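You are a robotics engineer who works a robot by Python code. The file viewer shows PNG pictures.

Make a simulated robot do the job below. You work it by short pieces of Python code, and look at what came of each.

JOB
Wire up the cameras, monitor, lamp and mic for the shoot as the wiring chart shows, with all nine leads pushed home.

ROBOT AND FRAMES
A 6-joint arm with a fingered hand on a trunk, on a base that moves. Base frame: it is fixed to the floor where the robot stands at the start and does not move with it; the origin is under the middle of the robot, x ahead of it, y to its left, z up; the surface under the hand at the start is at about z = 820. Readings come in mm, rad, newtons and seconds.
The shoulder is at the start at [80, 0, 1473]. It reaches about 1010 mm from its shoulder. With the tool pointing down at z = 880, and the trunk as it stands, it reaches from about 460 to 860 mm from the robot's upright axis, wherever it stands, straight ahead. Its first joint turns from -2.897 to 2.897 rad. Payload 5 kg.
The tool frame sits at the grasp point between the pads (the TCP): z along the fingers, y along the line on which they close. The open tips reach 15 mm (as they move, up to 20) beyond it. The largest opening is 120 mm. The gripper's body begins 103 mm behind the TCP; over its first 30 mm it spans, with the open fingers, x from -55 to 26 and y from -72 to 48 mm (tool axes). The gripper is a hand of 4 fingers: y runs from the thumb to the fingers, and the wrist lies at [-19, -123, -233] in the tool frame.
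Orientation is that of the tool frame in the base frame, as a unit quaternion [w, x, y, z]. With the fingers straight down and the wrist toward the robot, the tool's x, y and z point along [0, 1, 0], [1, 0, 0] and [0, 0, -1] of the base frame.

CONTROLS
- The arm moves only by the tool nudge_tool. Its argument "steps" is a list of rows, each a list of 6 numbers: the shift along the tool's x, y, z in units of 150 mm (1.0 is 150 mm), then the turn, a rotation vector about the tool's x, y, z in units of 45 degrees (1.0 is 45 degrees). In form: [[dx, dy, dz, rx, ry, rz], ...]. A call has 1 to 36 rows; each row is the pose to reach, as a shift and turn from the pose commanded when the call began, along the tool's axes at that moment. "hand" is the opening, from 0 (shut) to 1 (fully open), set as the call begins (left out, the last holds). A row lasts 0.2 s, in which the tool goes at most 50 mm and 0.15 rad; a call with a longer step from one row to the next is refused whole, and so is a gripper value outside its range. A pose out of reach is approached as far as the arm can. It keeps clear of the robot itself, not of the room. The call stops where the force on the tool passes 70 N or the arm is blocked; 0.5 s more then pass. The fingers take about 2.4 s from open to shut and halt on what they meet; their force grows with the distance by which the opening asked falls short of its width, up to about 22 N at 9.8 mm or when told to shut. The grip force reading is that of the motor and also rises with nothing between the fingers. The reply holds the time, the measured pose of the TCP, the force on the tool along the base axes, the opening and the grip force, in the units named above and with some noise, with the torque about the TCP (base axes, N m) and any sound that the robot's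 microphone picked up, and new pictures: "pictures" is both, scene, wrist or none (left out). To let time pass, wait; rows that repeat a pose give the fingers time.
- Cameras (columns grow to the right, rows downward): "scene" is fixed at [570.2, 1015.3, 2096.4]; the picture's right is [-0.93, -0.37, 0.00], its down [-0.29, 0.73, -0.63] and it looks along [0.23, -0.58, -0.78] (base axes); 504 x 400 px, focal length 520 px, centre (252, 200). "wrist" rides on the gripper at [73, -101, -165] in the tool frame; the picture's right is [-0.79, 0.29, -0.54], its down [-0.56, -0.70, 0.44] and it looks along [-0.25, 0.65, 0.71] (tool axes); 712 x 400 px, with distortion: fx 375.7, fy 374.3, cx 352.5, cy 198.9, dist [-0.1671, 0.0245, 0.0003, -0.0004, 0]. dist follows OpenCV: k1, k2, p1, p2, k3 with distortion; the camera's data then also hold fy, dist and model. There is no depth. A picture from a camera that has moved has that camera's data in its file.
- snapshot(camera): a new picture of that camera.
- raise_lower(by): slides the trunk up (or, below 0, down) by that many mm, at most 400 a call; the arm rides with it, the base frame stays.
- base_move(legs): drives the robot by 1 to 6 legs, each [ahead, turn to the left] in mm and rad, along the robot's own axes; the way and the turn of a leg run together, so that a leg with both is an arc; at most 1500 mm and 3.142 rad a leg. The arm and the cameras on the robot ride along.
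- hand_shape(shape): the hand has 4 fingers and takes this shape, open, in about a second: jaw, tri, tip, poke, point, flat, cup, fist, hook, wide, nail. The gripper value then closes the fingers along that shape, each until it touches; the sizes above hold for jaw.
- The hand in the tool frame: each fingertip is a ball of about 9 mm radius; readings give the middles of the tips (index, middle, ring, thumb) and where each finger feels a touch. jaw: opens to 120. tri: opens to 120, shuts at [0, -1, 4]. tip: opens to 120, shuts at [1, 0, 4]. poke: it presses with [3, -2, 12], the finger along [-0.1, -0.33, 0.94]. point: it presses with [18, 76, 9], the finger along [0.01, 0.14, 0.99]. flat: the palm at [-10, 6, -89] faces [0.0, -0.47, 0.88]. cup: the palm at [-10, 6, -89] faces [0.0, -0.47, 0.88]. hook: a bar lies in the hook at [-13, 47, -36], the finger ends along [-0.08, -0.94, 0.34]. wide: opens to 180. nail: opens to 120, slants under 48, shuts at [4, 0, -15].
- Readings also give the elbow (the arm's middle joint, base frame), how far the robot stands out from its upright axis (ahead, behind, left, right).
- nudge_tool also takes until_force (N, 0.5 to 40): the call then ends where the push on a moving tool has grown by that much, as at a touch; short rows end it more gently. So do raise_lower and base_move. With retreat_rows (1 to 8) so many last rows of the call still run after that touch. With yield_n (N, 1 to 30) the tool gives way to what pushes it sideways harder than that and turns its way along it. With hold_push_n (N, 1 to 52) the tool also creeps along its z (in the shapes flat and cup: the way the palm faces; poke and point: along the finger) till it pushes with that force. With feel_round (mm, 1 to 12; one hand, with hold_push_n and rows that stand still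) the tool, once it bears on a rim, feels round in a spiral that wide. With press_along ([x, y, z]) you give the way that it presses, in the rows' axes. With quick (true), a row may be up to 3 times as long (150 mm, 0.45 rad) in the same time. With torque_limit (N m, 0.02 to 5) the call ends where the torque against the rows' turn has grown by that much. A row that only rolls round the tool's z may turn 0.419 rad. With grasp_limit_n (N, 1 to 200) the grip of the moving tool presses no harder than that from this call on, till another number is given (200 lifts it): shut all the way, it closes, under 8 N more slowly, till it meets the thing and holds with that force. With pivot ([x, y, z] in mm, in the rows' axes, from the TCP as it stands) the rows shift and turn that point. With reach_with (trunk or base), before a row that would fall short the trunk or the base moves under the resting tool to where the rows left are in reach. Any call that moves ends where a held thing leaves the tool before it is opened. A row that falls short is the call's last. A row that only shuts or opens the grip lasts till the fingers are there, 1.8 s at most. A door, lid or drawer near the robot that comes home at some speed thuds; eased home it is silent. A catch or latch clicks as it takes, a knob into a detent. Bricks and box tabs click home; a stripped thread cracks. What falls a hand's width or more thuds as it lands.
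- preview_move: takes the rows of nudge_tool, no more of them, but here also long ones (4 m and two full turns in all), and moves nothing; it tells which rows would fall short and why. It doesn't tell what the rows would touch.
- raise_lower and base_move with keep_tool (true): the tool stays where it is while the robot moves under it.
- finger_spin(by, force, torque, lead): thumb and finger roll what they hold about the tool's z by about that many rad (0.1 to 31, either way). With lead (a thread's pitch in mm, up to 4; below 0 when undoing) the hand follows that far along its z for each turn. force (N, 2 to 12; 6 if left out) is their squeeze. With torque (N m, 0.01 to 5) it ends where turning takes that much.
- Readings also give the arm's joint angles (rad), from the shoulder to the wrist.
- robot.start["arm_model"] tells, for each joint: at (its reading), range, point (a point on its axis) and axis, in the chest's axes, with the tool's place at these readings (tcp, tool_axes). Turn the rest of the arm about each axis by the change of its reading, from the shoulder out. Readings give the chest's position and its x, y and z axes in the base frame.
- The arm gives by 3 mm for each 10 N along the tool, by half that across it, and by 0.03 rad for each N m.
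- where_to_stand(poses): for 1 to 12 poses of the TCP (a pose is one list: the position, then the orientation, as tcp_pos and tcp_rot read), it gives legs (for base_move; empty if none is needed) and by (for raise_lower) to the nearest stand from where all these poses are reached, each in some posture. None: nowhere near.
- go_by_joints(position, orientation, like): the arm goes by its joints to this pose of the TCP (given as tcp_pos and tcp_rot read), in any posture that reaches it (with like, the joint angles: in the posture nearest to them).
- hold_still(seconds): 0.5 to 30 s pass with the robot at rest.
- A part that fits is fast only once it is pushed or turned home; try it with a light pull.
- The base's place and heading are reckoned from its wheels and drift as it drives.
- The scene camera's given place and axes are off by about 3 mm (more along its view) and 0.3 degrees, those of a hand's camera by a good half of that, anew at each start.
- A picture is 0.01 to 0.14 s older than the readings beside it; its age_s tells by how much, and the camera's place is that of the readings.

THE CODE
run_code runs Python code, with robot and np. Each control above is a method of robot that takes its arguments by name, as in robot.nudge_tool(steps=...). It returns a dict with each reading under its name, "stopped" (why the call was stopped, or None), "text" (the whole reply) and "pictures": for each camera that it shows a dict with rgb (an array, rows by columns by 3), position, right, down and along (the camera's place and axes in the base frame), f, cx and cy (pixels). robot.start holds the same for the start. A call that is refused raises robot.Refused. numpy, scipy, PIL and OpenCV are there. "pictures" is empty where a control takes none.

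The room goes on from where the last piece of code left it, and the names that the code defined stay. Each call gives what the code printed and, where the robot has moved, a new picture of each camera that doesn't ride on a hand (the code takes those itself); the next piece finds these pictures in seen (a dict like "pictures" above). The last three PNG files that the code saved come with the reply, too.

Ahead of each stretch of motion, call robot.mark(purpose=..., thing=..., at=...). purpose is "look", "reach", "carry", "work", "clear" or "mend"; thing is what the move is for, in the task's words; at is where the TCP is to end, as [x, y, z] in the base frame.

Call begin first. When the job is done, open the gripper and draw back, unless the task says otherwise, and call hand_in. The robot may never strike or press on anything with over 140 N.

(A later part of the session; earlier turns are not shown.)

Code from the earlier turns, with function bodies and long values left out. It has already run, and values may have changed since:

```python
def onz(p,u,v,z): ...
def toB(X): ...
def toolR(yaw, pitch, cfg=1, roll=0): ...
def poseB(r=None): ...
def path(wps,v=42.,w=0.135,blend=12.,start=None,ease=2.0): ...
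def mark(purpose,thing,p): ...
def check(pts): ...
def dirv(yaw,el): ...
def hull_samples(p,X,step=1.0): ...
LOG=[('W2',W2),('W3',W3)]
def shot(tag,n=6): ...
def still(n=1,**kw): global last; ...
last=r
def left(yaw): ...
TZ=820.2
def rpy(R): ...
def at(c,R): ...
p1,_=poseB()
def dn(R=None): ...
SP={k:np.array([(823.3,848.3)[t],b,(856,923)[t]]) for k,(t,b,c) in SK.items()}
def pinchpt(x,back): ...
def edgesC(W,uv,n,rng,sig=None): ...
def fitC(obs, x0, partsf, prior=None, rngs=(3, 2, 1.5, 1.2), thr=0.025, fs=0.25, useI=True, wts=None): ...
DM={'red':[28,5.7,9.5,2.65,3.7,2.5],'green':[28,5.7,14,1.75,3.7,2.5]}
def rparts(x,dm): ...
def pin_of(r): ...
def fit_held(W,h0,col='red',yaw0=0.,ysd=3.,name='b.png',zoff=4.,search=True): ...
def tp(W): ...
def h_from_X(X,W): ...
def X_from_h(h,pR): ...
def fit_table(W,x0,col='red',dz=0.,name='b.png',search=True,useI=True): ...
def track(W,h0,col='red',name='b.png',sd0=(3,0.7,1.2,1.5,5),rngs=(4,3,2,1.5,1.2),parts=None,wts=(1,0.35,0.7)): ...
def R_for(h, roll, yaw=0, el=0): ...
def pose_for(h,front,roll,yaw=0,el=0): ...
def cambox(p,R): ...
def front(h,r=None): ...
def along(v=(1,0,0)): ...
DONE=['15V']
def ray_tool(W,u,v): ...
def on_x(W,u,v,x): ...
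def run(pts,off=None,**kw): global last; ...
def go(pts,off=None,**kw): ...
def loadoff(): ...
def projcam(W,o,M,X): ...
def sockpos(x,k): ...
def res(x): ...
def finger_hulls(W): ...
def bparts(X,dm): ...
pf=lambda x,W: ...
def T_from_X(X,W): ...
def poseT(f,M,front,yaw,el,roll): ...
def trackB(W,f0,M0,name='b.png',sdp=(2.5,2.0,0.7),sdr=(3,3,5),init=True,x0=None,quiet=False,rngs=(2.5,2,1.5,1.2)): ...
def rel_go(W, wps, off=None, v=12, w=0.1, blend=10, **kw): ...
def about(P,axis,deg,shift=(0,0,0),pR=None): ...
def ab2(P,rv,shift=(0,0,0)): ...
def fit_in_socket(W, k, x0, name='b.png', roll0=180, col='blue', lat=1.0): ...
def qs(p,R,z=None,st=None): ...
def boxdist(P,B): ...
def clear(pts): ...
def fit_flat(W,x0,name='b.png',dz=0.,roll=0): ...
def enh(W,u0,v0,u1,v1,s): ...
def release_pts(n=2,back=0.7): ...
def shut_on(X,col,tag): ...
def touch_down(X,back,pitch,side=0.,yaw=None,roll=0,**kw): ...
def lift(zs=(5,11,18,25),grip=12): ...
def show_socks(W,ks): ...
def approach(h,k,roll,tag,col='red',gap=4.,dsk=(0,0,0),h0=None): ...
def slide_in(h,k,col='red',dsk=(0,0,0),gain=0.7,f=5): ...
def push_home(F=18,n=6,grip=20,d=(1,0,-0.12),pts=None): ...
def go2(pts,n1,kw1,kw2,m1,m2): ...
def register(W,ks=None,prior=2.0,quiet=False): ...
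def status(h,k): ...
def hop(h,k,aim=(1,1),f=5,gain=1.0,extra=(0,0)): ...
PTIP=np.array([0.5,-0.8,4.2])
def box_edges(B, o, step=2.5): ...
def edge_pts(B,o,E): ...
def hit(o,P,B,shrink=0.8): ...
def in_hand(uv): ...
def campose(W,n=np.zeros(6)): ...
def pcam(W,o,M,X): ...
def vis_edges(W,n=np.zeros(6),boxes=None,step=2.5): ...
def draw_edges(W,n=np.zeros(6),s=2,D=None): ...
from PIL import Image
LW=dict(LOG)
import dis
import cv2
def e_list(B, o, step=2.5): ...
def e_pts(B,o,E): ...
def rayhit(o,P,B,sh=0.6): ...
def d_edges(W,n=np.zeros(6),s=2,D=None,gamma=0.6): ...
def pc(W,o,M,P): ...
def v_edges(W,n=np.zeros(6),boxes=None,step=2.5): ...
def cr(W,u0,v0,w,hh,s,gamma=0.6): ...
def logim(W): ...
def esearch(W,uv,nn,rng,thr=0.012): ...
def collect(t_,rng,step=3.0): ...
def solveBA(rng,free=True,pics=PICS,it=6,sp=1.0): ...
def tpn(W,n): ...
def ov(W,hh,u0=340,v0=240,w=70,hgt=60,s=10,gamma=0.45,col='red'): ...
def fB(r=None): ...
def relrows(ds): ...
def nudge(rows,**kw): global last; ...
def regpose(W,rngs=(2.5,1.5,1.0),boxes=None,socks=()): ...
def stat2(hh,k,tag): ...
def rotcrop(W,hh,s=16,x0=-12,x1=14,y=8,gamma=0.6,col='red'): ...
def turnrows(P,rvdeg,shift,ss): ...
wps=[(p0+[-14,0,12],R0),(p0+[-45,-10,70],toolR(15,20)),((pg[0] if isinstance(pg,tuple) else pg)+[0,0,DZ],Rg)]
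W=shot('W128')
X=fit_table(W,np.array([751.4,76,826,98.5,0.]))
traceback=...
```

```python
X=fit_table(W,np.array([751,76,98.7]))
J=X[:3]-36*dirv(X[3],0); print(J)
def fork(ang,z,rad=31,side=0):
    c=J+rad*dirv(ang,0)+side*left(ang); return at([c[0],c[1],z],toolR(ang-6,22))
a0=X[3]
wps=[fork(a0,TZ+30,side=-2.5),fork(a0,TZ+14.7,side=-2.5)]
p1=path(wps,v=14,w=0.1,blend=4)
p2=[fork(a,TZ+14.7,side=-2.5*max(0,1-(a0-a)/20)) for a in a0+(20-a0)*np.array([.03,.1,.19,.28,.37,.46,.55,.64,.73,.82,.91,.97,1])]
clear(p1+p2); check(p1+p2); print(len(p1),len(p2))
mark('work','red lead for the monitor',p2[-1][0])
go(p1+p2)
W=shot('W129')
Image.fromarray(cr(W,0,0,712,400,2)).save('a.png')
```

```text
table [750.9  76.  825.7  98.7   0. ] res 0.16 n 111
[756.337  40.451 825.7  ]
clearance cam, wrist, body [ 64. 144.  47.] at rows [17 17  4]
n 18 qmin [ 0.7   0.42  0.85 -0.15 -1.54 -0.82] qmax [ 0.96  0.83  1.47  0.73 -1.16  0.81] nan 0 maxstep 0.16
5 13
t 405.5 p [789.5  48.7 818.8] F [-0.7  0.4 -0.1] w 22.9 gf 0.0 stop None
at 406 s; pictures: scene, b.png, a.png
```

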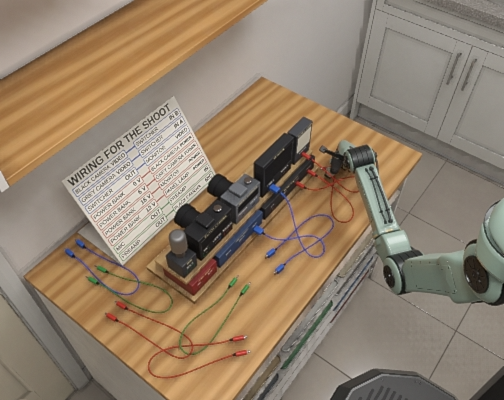

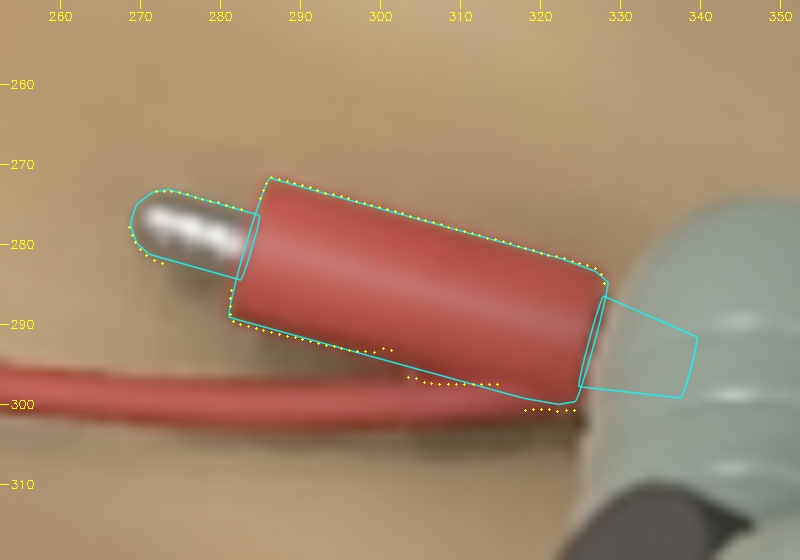

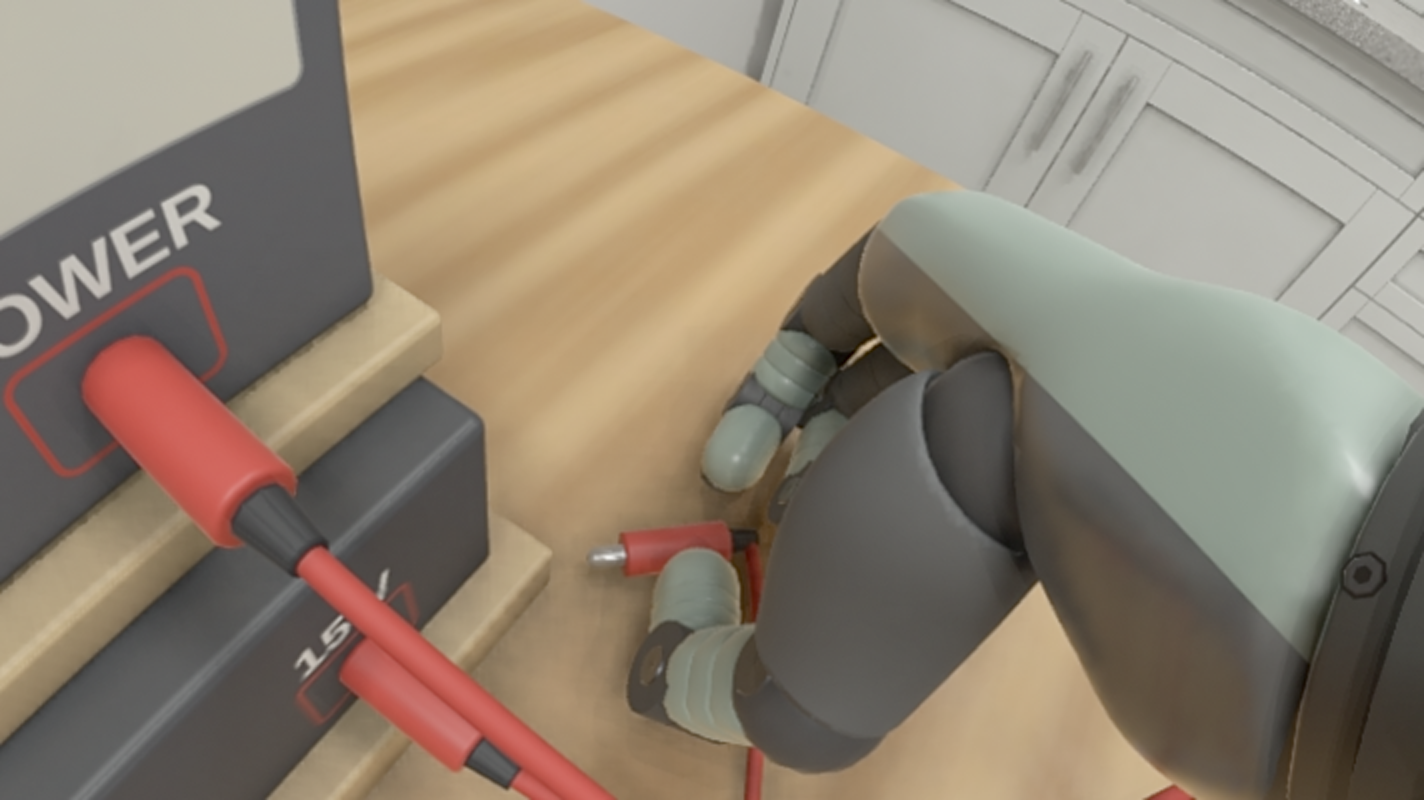

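```python
f0=toB(onz(W,312,277,TZ+5.7)); f1=toB(onz(W,378,269,TZ+5.7)); y0=np.degrees(np.arctan2(*(f0-f1)[[1,0]])); print(f0,f1,y0)
X=fit_table(W,np.array([f0[0],f0[1],y0]))
n,sd,md,cnt=regpose(W); print(np.round(n,1),np.round(sd,2),md,cnt)
print(toB(onz(W,378,300,TZ+3)),toB(onz(W,377,390,TZ+2)))
print(np.round(pinchpt(X,20),1))
```

```text
[802.435  67.471 825.9  ] [776.357  41.5   825.9  ] 44.88254314583875
table [802.7  67.4 825.7  45.    0. ] res 0.16 n 135
[-1.   1.2  1.6  1.6  1.1  1.5] [0.17 0.2  0.26 1.43 2.1  1.67] 0.2561799437406219 89
[767.445  56.159 823.2  ] [745.347  96.337 822.2  ]
[788.6  53.3 825.7]
at 406 s; pictures: b.png
```

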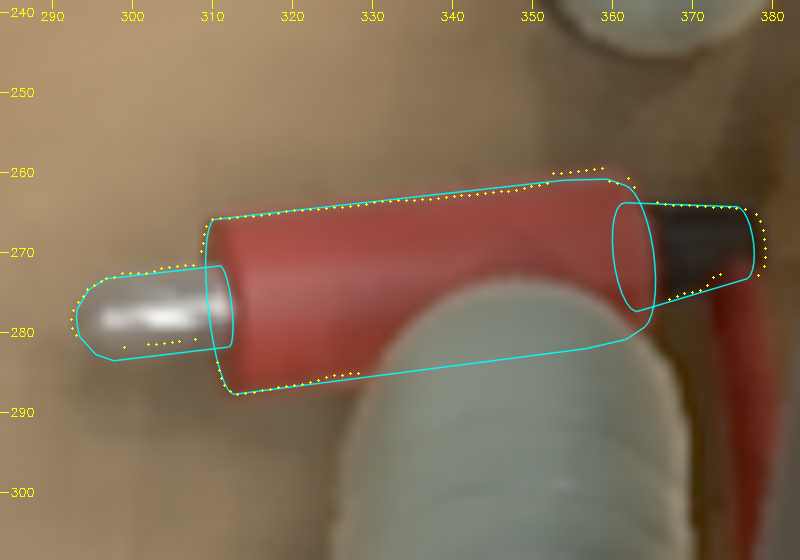

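```python
mark('reach','red lead for the monitor',pinchpt(X,20))
touch_down(X,20.5,24,0.0,yaw=38)
h0=shut_on(X,'red','W130')
W=LOG[-1][1]
Image.fromarray(cr(W,260,200,160,130,6)).save('a.png')
```

```text
t 408.0 p [790.8  55.8 814.9] F [-0.3 -0.6  0.5] w 22.8 gf 0.0 stop stopped in row 9: the force on the tool changed by as much as was asked; the commanded pose now lies on the row's line, as far along as the tool got
   | touch: [-, -, -, [-2.1, -16.6, -7.5]]
   | stopped in row 9: the force on the tool changed by as much as was asked; the commanded pose now lies on the row's line, as far along as the tool got
pinch [788.8  53.3 830.6] aim [788.2  52.9 825.7] tips z [10.5, 10.3]
t 410.3 p [790.8  55.6 814.4] F [0.4 0.5 1.8] w 4.8 gf 5.2 stop None
   | mean force: [0.09, 0.67, 2.87]
   | touch: [[3.9, 2.5, -13.3], -, -, [3.2, -7.9, -12.4]]
table [801.9  70.6 826.2  44.5   0. ] res 0.05 n 110
h [21.2 -4.9 -3.4 -6.4 24.1] back 20.2 axis-pin [-1.9 -0.9  4. ]
at 410 s; pictures: scene, b.png, a.png
```

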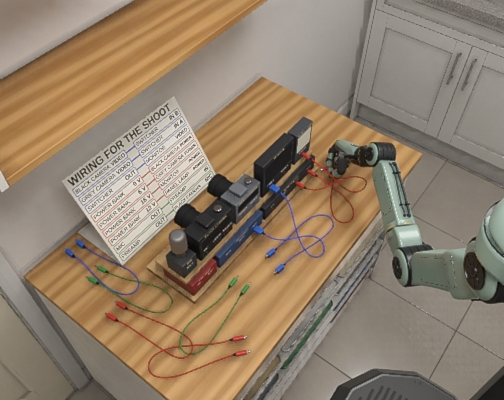

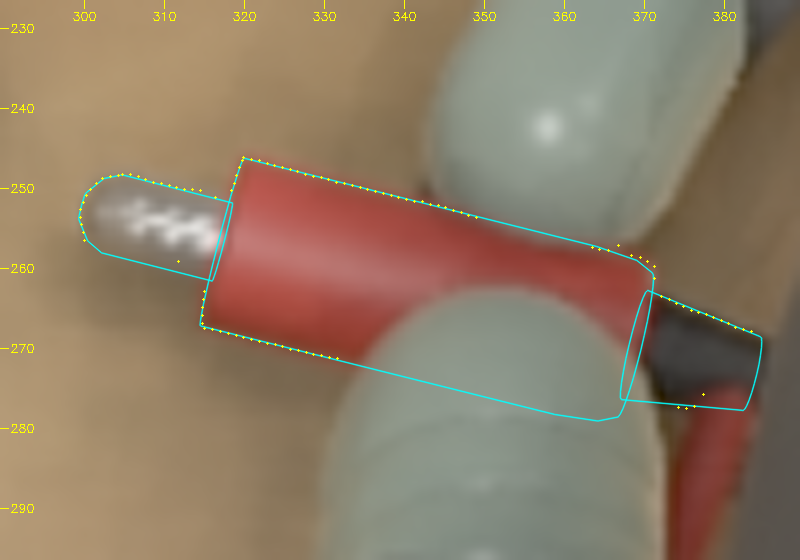

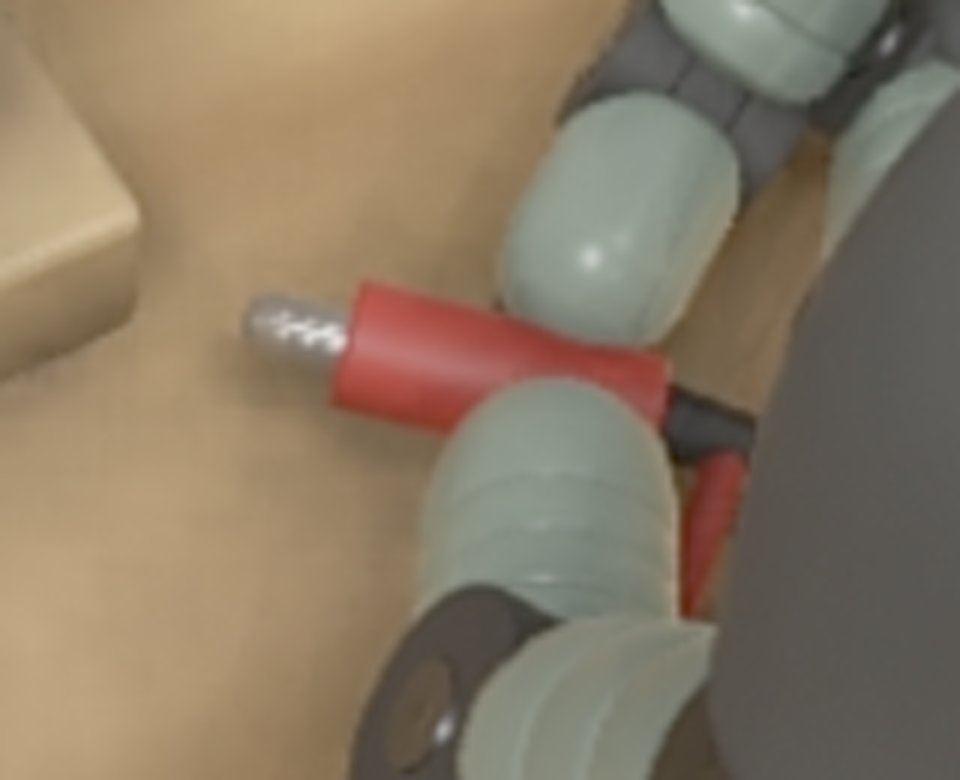

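```python
still(3,hand=0,grasp_limit_n=15,hold_push_n=3,press_along=dn())
W=shot('W131')
X=fit_table(W,np.array([801.9,70.6,44.5]),dz=0.3)
h0=h_from_X(X,W); print(np.round(h0,1), np.round(last['fingertips'],1))
Image.fromarray(cr(W,260,200,160,130,6)).save('a.png')
```

```text
t 411.2 p [789.6  56.5 814.6] F [-0.5 -0.1  2.7] w 3.9 gf 14.7 stop None
   | mean force: [-0.56, 0.58, 2.45]
   | touch: [[3.6, 3.4, -11.9], -, -, [4.6, -8.0, -11.4]]
table [801.4  70.3 826.   42.2   0. ] res 0.05 n 97
[20.9 -3.5 -3.1 -4.1 24.2] [[  4.9   9.2 -14.6]
 [-12.   -3.6 -68.8]
 [-33.2  -4.6 -77.6]
 [  3.3 -13.8 -16.7]]
at 411 s; pictures: scene, b.png, a.png
```

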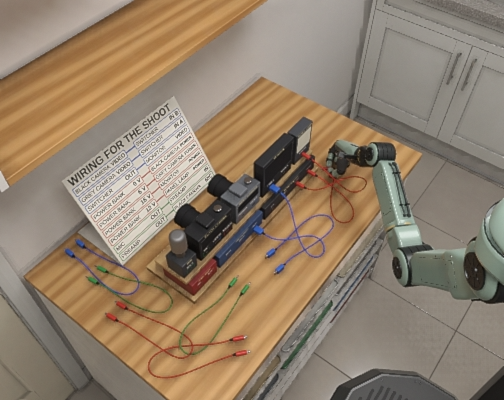

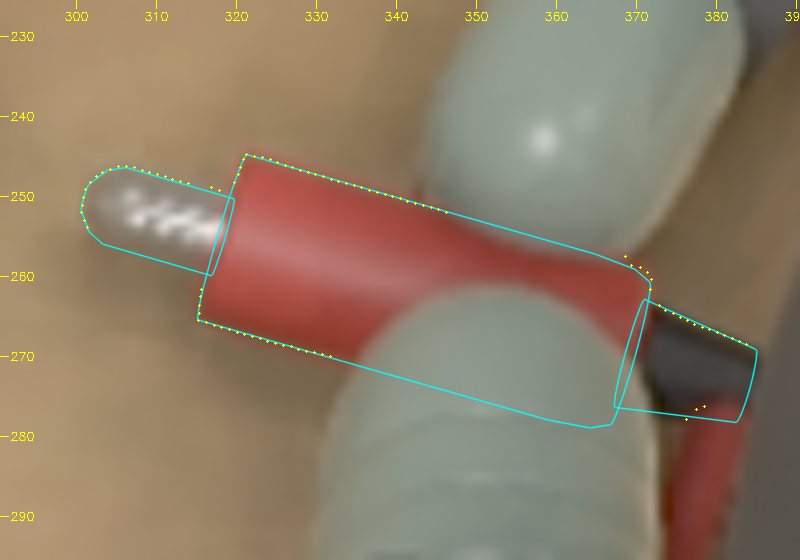

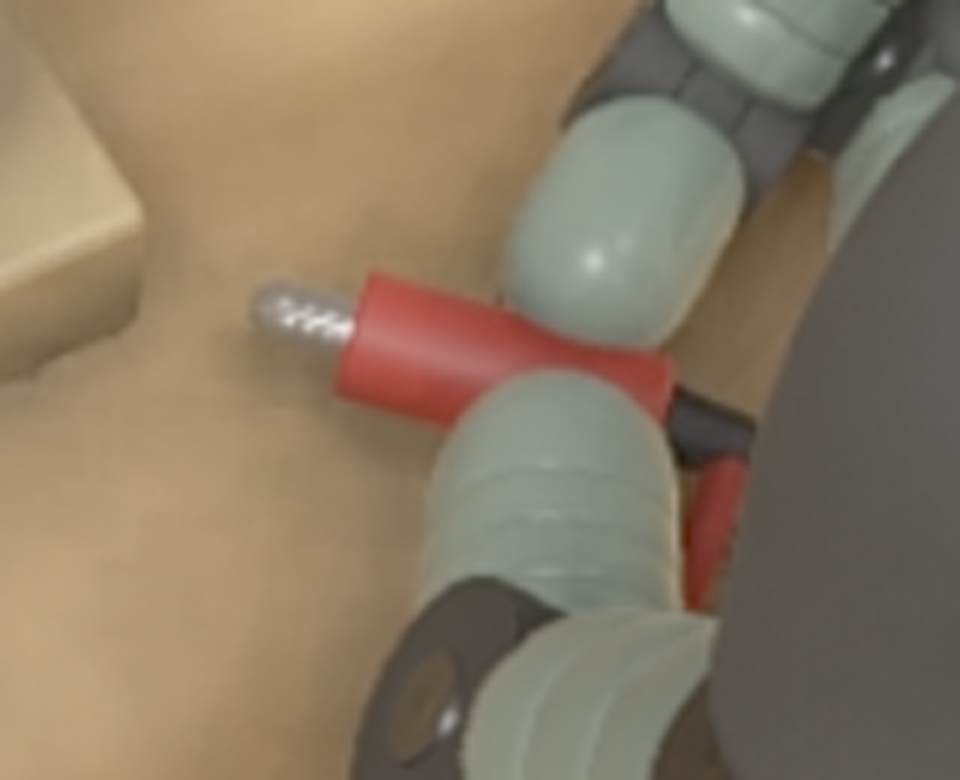

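```python
h=h0.copy(); k='MON_PWR'
pe,Re=pose_for(h,SP[k]+[-9.3-16,0,1.0],0)
p0,R0=poseB()
l=lift()
print(type(l),len(l))
wps=[(np.array([772,62,915.]),toolR(25,24)),(np.array([768,130,955.]),toolR(8,24)),(pe+[-22,-8,12],Re),(pe,Re)]
pp=path(wps,start=l[-1],v=28,blend=25)
clear(l+pp); check(l+pp); print(len(l+pp))
```

```text
<class 'list'> 4
clearance cam, wrist, body [ 54. 118.  59.] at rows [16 16 16]
n 17 qmin [ 0.27  0.36  1.39 -0.58 -1.68  0.25] qmax [ 0.82  0.47  1.92  0.27 -1.14  1.34] nan 0 maxstep 0.13
17
at 411 s; pictures: none, as the robot has not moved
```

```python
mark('carry','red lead into the monitor',pe)
go(l+pp,grasp_limit_n=15)
W=shot('W132')
Image.fromarray(cr(W,0,0,712,400,2)).save('a.png')
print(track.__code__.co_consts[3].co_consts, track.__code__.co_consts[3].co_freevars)
dis.dis(track.__code__.co_consts[3])
```

```text
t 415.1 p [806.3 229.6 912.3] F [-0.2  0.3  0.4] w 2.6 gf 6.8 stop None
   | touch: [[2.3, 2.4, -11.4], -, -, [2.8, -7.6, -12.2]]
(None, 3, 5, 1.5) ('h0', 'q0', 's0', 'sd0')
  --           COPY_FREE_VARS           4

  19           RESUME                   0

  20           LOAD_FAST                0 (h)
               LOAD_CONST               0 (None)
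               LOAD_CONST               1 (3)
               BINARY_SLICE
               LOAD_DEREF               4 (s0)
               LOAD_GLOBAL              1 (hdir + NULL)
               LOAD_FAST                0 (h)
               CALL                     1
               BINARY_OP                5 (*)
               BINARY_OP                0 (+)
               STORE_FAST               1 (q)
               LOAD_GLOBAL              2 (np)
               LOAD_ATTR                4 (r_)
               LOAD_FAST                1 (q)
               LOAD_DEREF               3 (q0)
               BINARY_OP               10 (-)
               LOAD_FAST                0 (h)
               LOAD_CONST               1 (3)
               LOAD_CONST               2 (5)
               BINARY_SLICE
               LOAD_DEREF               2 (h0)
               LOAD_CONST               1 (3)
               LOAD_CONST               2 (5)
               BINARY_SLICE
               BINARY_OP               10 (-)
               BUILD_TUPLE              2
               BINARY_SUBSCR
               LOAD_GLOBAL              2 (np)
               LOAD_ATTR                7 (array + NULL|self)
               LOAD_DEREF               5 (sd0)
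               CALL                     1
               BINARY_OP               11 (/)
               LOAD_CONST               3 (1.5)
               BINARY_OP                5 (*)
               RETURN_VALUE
at 415 s; pictures: scene, a.png
```

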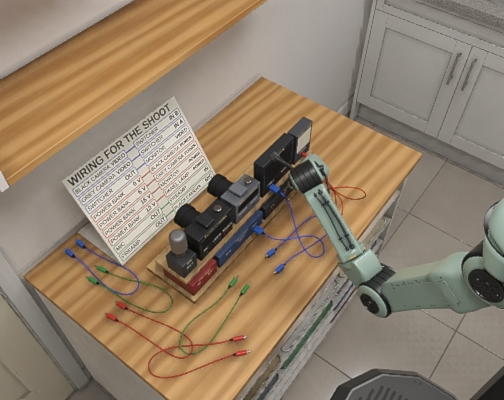

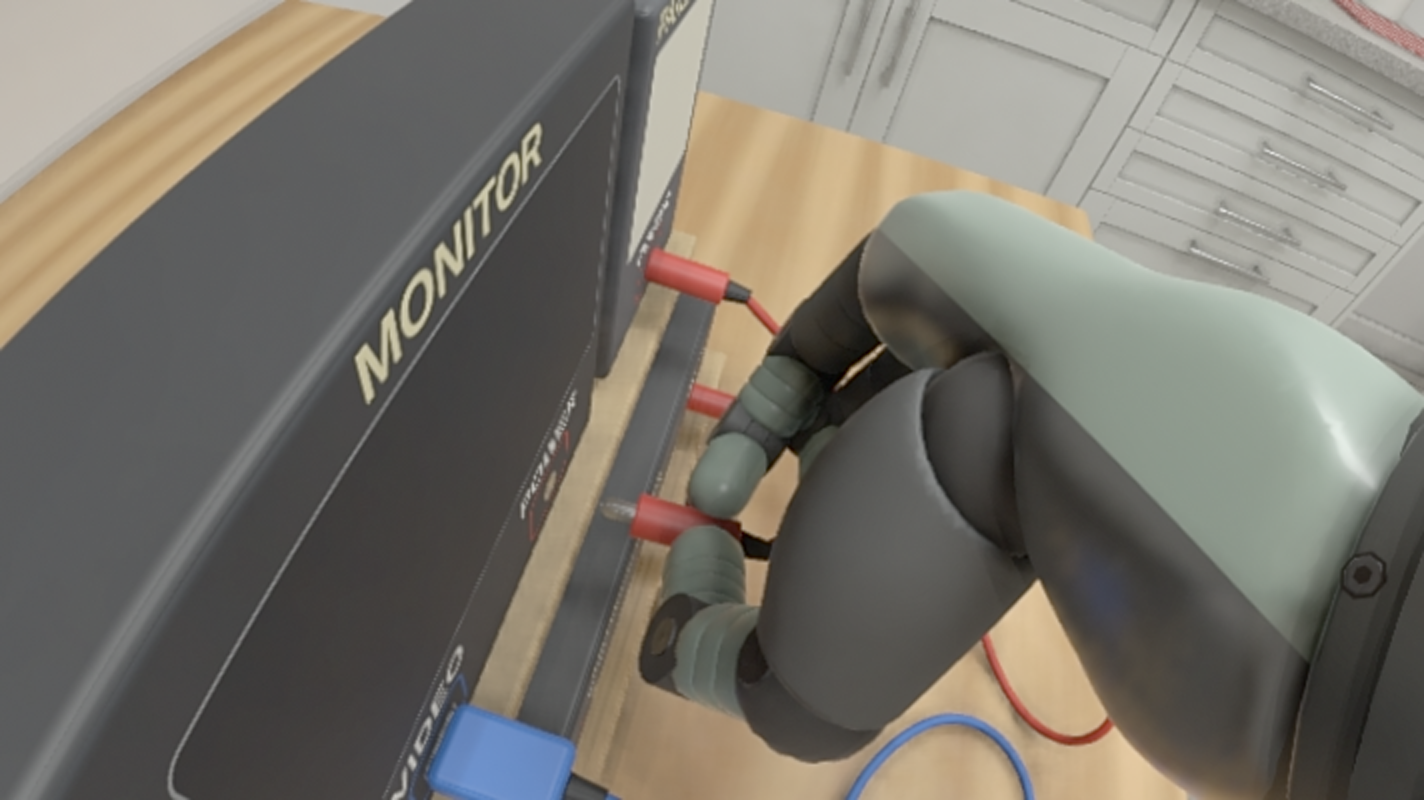

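```python
n,sd,md,cnt=regpose(W); print('reg',np.round(n,1),np.round(sd,2),md,cnt)
print(np.round(last['fingertips'],1))
ha=track(W,h0,name=None,sd0=(3,0.7,1.5,0.5,5))
hb=track(W,h0,name=None,sd0=(3,0.1,3,0.3,5))
for hh in (ha,hb):
    X=X_from_h(hh,tpn(W,n)); print(np.round(X[:3]+9.3*dirv(X[3],X[4])-SP[k],2),np.round(X[3:],1))
t=[cr(LW_,295,215,100,85,8) for LW_ in (dict(LOG)['W131'],W,LW['W107'],LW['W119'])]
Image.fromarray(np.vstack([np.hstack(t[:2]),np.hstack(t[2:])])).save('a.png')
im=ov(W,hb,u0=255,v0=215,w=135,hgt=75,s=10,gamma=0.6); o,M=campose(W,n)
ang=np.linspace(0,2*np.pi,40); uv=pc(W,o,M,SP[k]+np.c_[0*ang,3.6*np.cos(ang),3.6*np.sin(ang)])
cv2.polylines(im,[((uv-[255,215]+.5)*10).astype(np.int32)],True,(0,255,255),1); Image.fromarray(im).save('b.png')
```

```text
reg [-0.2  1.2  0.4 -2.9  0.4  0.6] [0.06 0.38 0.1  1.17 0.99 0.58] 0.17934414278725677 211
[[  4.7   9.2 -14.1]
 [-12.   -3.6 -68.8]
 [-32.3  -5.3 -79. ]
 [  2.9 -13.6 -15.5]]
held [20.9 -4.3 -2.6 -4.1 24.1] res 0.08 | back 20.7 axis-pin [-1.8 -1.4  3.7] | bench [824.6 232.7 923.1   0.2  -0.4]
held [20.5 -3.5 -1.4 -4.1 24.3] res 0.09 | back 20.8 axis-pin [-2.3 -0.6  4.9] | bench [824.7 231.9 921.8   0.2  -0.5]
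[-15.03   0.89  -0.36] [ 0.2 -0.4]
[-14.95   0.1   -1.7 ] [ 0.2 -0.6]
at 415 s; pictures: a.png, b.png
```

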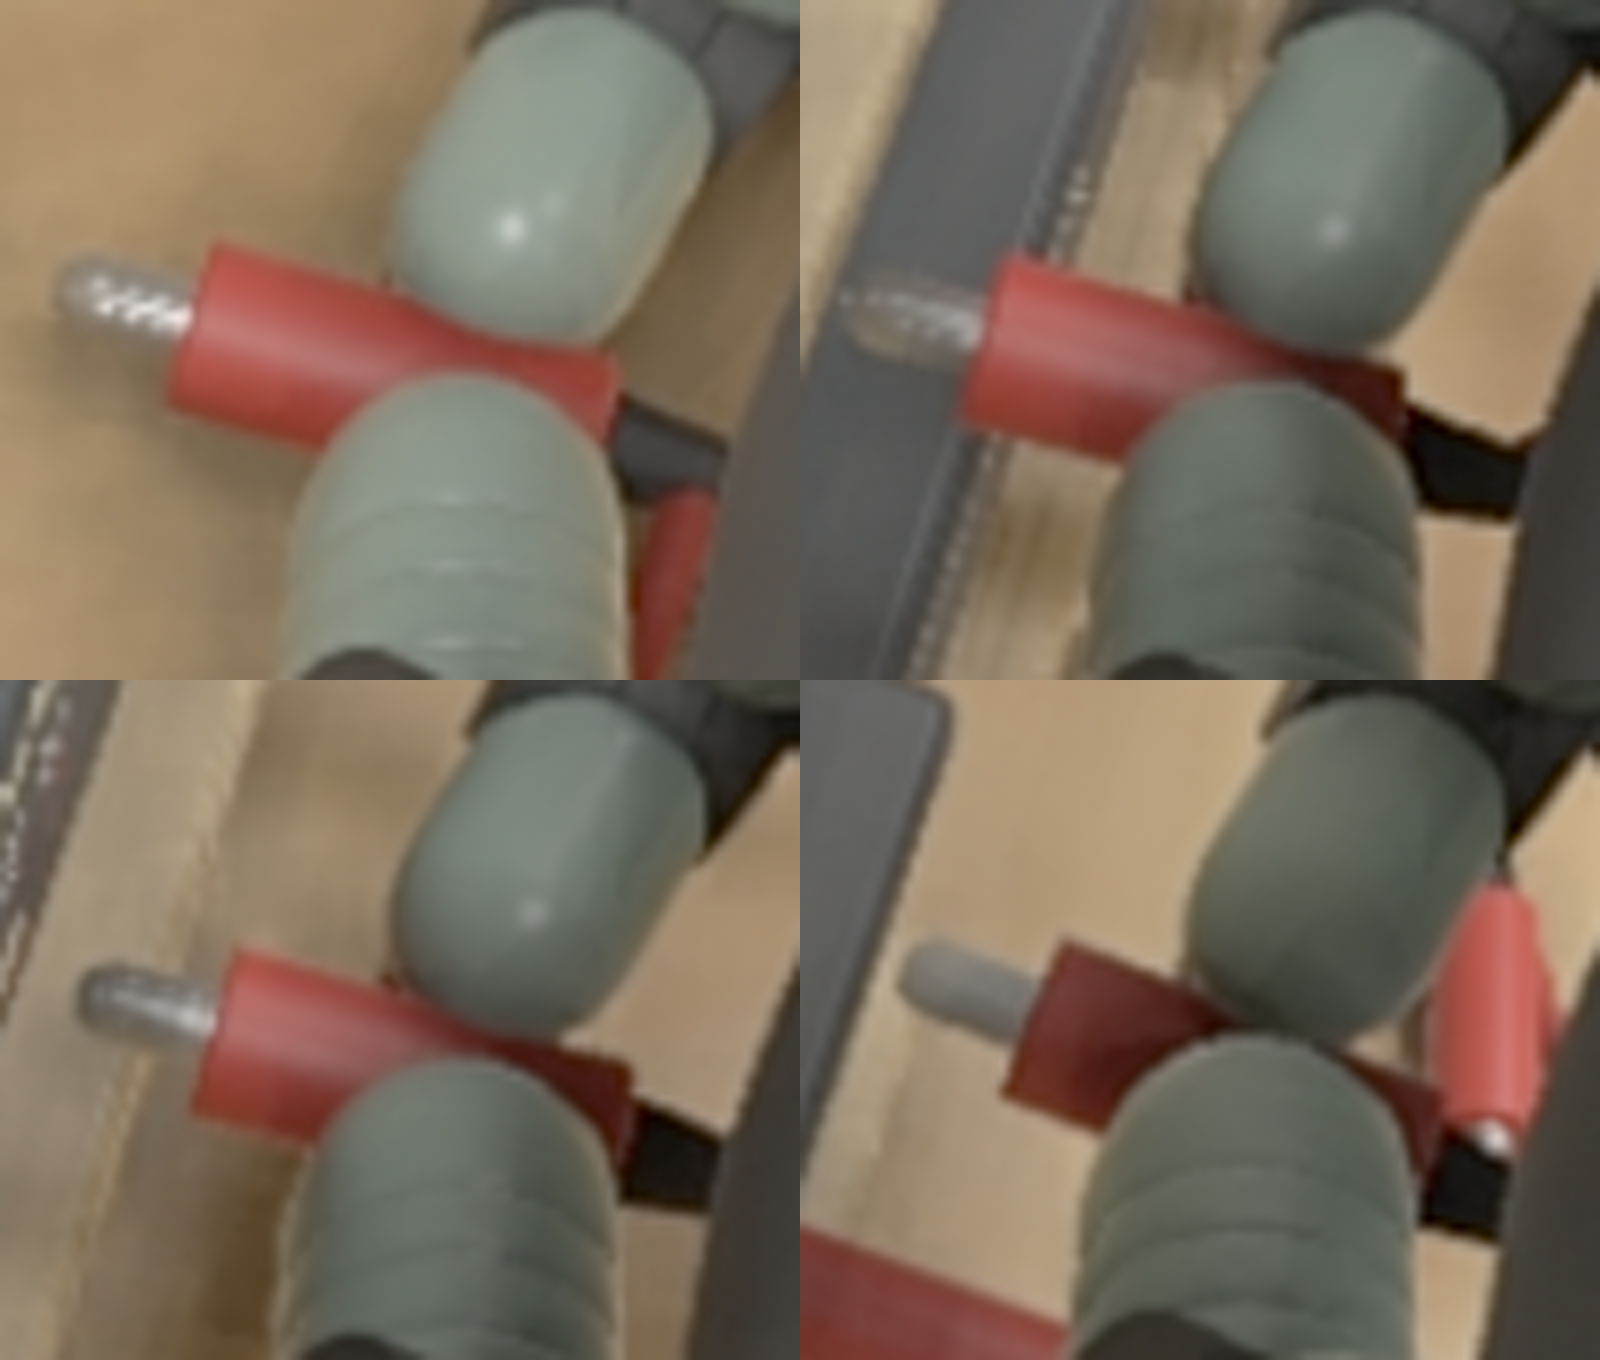

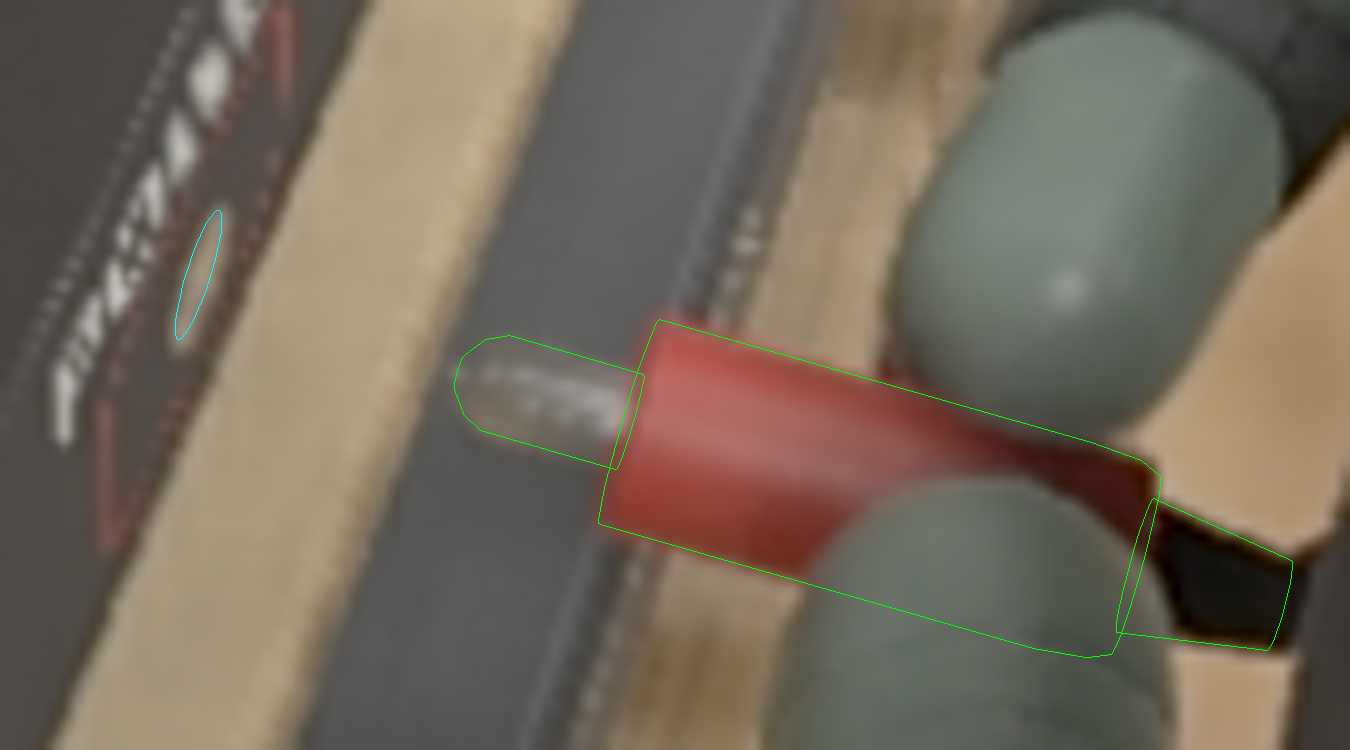

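```python
h=0.7*ha+0.3*hb
def slide2(corr,dist,f=3.5):
    # lateral correction over the first rows, then straight in
    ds=[]; m_=int(np.ceil(dist/4.0))
    for i in range(1,m_+1):
        s=min(1,i/max(1,m_-3)); ds.append([dist*i/m_,corr[0]*s,corr[1]*s])
    return nudge(relrows(ds),until_force=f)
mark('work','red lead into the monitor',poseB()[0]+[24,0,0])
slide2((-0.3,0.6),15+5.5)
W,n=stat2(h,k,'W133')
Image.fromarray(ov(W,h,u0=275,v0=215,w=115,hgt=75,s=10,gamma=0.6)).save('a.png')
```

```text
t 417.1 p [825.  230.2 912.2] F [-2.8 -0.6 -0.9] w 2.8 gf 10.4 stop stopped in row 6: the force on the tool changed by as much as was asked; the commanded pose now lies on the row's line, as far along as the tool got
   | touch: [[2.5, 3.3, -9.9], -, -, [5.5, -7.2, -10.1]]
   | stopped in row 6: the force on the tool changed by as much as was asked; the commanded pose now lies on the row's line, as far along as the tool got
reg [-0.3  0.4 -1.2 -7.  18.8 -4.8] sd [0.1  0.71 0.14] 0.92 145 | front-sock [-5.55  0.27 -2.71] [-0.  -1.5] | F [-2.8 -0.6 -0.9]
at 417 s; pictures: scene, a.png
```

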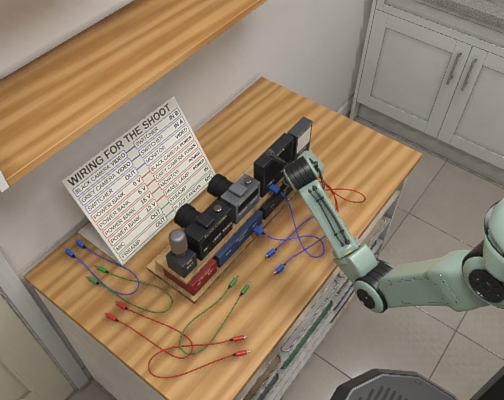

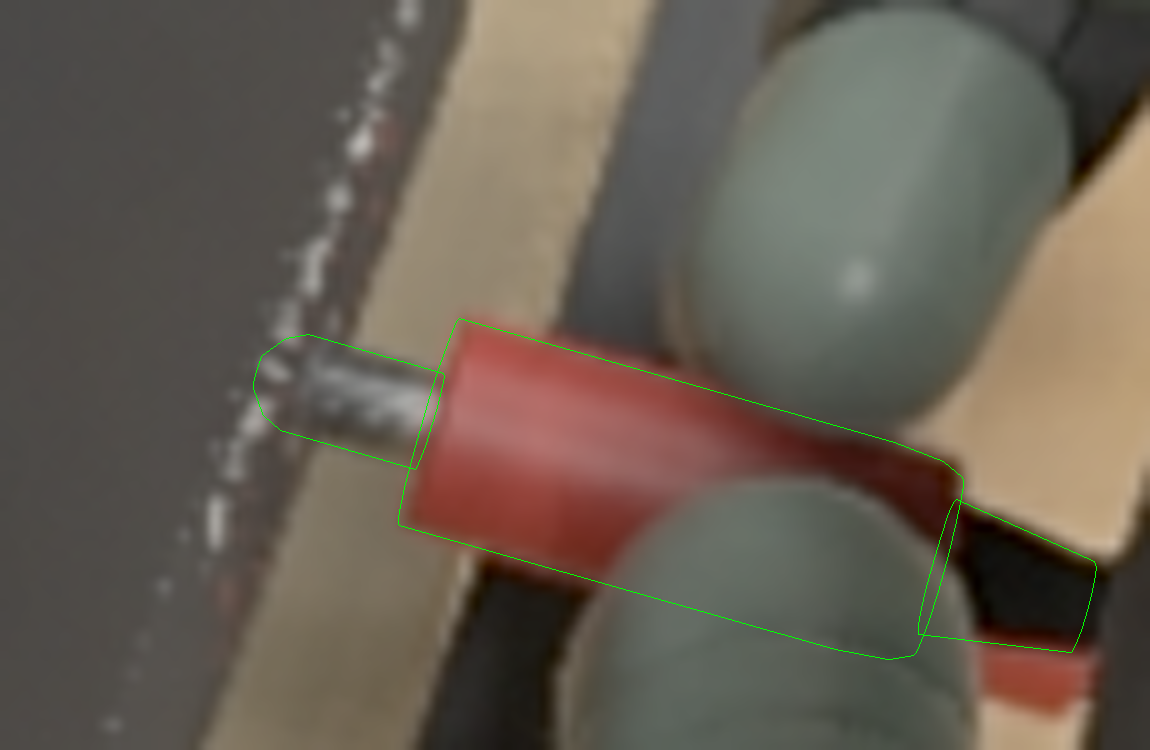

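```python
print(fB())
nudge(relrows([np.array([0,-0.4,-0.3])*s for s in (.5,1,1,1,1,1,1)]),hold_push_n=17,press_along=along(),grasp_limit_n=22,hand=0)
W=shot('W134')
Image.fromarray(ov(W,h,u0=275,v0=215,w=115,hgt=75,s=10,gamma=0.6)).save('a.png')
```

```text
[-2.75  -0.563 -0.9  ]
t 418.9 p [832.3 230.  912.7] F [-9.9  1.8  0.2] w 2.6 gf 22.1 stop None
   | mean force: [-8.12, 4.18, 0.08]
   | touch: [[3.2, 3.1, -9.0], -, -, [5.4, -7.4, -9.3]]
   | heard: snap
at 419 s; pictures: scene, a.png
```

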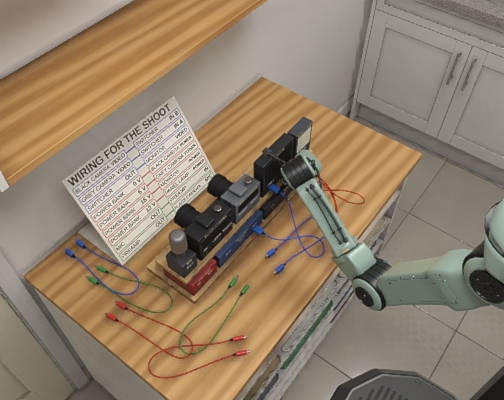

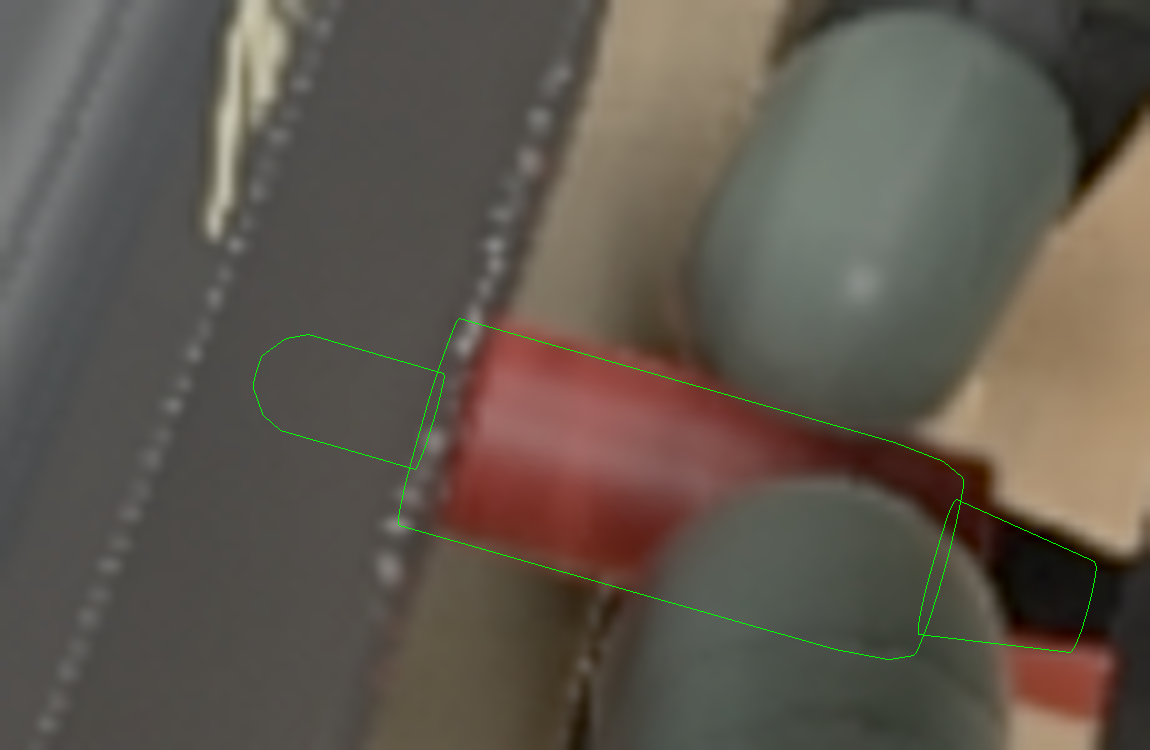

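```python
DONE.append('MON_PWR'); LW=dict(LOG)
print(PTIP)
for t_ in ['W69','W70','W71','W72','W73','W74','W75','W76','W77','W78','W79','W80','W81','W82','W83','W84','W85','W86','W87','W88','W89','W90','W91','W92','W93','W94','W100','W101']:
    Wk=LW[t_]; p,R=tp(Wk); r_=Wk['r']
    print(t_,np.round(p),np.round(rpy(R)),r_['shape'],r_['width'],r_['finger_force'],np.round(r_['chest position'][2]),np.round(r_['joint angles'],2))
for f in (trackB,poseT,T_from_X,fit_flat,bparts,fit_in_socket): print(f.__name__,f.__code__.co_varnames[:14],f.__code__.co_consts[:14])
ims=[cr(LW[t_],150,100,356,300,1) for t_ in ['W70','W71','W73','W74','W76','W77','W78','W80','W82','W84','W86','W88']]
Image.fromarray(np.vstack([np.hstack(ims[0:4]),np.hstack(ims[4:8]),np.hstack(ims[8:12])])).save('a.png')
```

```text
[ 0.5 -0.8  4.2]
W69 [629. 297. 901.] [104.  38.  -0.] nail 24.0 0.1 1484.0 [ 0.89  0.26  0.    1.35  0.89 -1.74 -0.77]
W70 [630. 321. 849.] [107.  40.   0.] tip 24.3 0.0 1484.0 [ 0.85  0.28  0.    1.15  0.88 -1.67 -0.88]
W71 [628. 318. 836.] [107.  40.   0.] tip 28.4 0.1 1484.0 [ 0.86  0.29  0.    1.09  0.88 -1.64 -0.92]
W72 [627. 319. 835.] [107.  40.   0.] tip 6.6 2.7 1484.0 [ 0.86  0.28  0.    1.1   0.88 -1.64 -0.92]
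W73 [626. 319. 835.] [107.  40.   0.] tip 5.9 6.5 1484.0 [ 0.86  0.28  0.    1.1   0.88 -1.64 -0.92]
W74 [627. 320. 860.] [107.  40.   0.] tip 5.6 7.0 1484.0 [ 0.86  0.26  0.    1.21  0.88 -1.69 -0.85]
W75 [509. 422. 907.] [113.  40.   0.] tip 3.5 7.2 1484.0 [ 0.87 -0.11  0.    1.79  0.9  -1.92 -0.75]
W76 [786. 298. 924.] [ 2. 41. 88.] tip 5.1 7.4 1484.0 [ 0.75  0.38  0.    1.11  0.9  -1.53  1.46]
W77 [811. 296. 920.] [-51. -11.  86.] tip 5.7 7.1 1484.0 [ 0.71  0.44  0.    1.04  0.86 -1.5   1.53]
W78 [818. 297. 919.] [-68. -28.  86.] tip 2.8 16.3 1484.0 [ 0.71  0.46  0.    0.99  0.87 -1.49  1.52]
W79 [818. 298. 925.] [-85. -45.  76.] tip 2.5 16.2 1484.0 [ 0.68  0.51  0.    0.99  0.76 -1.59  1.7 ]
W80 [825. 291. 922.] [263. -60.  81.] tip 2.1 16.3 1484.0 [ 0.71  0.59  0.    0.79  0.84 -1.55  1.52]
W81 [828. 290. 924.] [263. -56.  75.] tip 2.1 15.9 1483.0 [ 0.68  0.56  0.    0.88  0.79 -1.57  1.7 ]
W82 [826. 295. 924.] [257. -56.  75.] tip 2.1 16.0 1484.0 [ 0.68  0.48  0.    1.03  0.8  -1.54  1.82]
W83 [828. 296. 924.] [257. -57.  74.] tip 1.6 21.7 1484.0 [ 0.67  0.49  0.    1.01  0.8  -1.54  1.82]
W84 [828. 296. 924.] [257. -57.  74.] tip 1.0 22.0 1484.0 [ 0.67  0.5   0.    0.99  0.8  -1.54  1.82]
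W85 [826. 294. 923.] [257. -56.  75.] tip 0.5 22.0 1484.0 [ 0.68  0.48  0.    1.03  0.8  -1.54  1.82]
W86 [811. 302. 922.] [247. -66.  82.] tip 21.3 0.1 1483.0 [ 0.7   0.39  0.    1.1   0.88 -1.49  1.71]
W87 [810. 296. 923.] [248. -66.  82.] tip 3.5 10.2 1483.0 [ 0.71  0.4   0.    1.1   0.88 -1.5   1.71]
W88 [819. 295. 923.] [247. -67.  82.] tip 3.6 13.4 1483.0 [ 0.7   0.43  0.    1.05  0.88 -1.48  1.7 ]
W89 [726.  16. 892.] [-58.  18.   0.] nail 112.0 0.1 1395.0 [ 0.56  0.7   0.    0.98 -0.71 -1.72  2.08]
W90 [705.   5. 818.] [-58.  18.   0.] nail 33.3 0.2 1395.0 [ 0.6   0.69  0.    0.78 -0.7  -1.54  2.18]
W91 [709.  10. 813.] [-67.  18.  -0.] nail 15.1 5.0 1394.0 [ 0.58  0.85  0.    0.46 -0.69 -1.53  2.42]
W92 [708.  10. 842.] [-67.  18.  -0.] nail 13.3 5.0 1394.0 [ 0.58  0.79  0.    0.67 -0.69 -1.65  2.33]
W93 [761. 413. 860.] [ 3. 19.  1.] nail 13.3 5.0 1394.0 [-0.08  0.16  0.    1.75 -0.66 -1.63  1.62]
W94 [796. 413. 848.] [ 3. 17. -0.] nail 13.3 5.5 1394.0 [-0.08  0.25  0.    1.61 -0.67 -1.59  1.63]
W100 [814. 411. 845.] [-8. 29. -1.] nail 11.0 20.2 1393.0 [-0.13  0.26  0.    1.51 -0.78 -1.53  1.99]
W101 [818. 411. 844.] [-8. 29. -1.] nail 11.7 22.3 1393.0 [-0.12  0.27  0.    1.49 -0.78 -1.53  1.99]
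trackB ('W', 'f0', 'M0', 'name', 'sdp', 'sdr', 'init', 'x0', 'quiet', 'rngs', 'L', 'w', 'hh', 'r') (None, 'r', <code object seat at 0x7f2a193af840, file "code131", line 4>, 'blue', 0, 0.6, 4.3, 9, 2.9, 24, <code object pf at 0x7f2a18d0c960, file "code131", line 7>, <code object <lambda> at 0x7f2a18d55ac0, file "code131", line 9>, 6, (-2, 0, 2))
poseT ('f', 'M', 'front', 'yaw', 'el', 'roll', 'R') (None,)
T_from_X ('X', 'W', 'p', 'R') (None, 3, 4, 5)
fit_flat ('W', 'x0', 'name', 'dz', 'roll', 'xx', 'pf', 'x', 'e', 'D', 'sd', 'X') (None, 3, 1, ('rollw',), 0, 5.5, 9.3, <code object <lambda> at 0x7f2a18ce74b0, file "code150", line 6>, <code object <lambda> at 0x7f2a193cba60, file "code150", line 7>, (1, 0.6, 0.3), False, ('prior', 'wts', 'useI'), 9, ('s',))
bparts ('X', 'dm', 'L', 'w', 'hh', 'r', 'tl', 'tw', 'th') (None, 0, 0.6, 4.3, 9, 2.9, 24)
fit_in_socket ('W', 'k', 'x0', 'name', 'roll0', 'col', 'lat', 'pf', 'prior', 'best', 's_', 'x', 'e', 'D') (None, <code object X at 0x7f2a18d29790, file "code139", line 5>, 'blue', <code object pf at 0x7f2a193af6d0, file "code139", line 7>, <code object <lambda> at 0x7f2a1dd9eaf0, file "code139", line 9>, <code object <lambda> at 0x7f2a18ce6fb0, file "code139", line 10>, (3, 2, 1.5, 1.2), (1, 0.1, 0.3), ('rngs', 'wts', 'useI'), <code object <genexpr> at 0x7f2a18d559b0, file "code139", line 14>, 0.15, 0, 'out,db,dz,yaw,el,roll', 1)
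at 419 s; pictures: a.png
```

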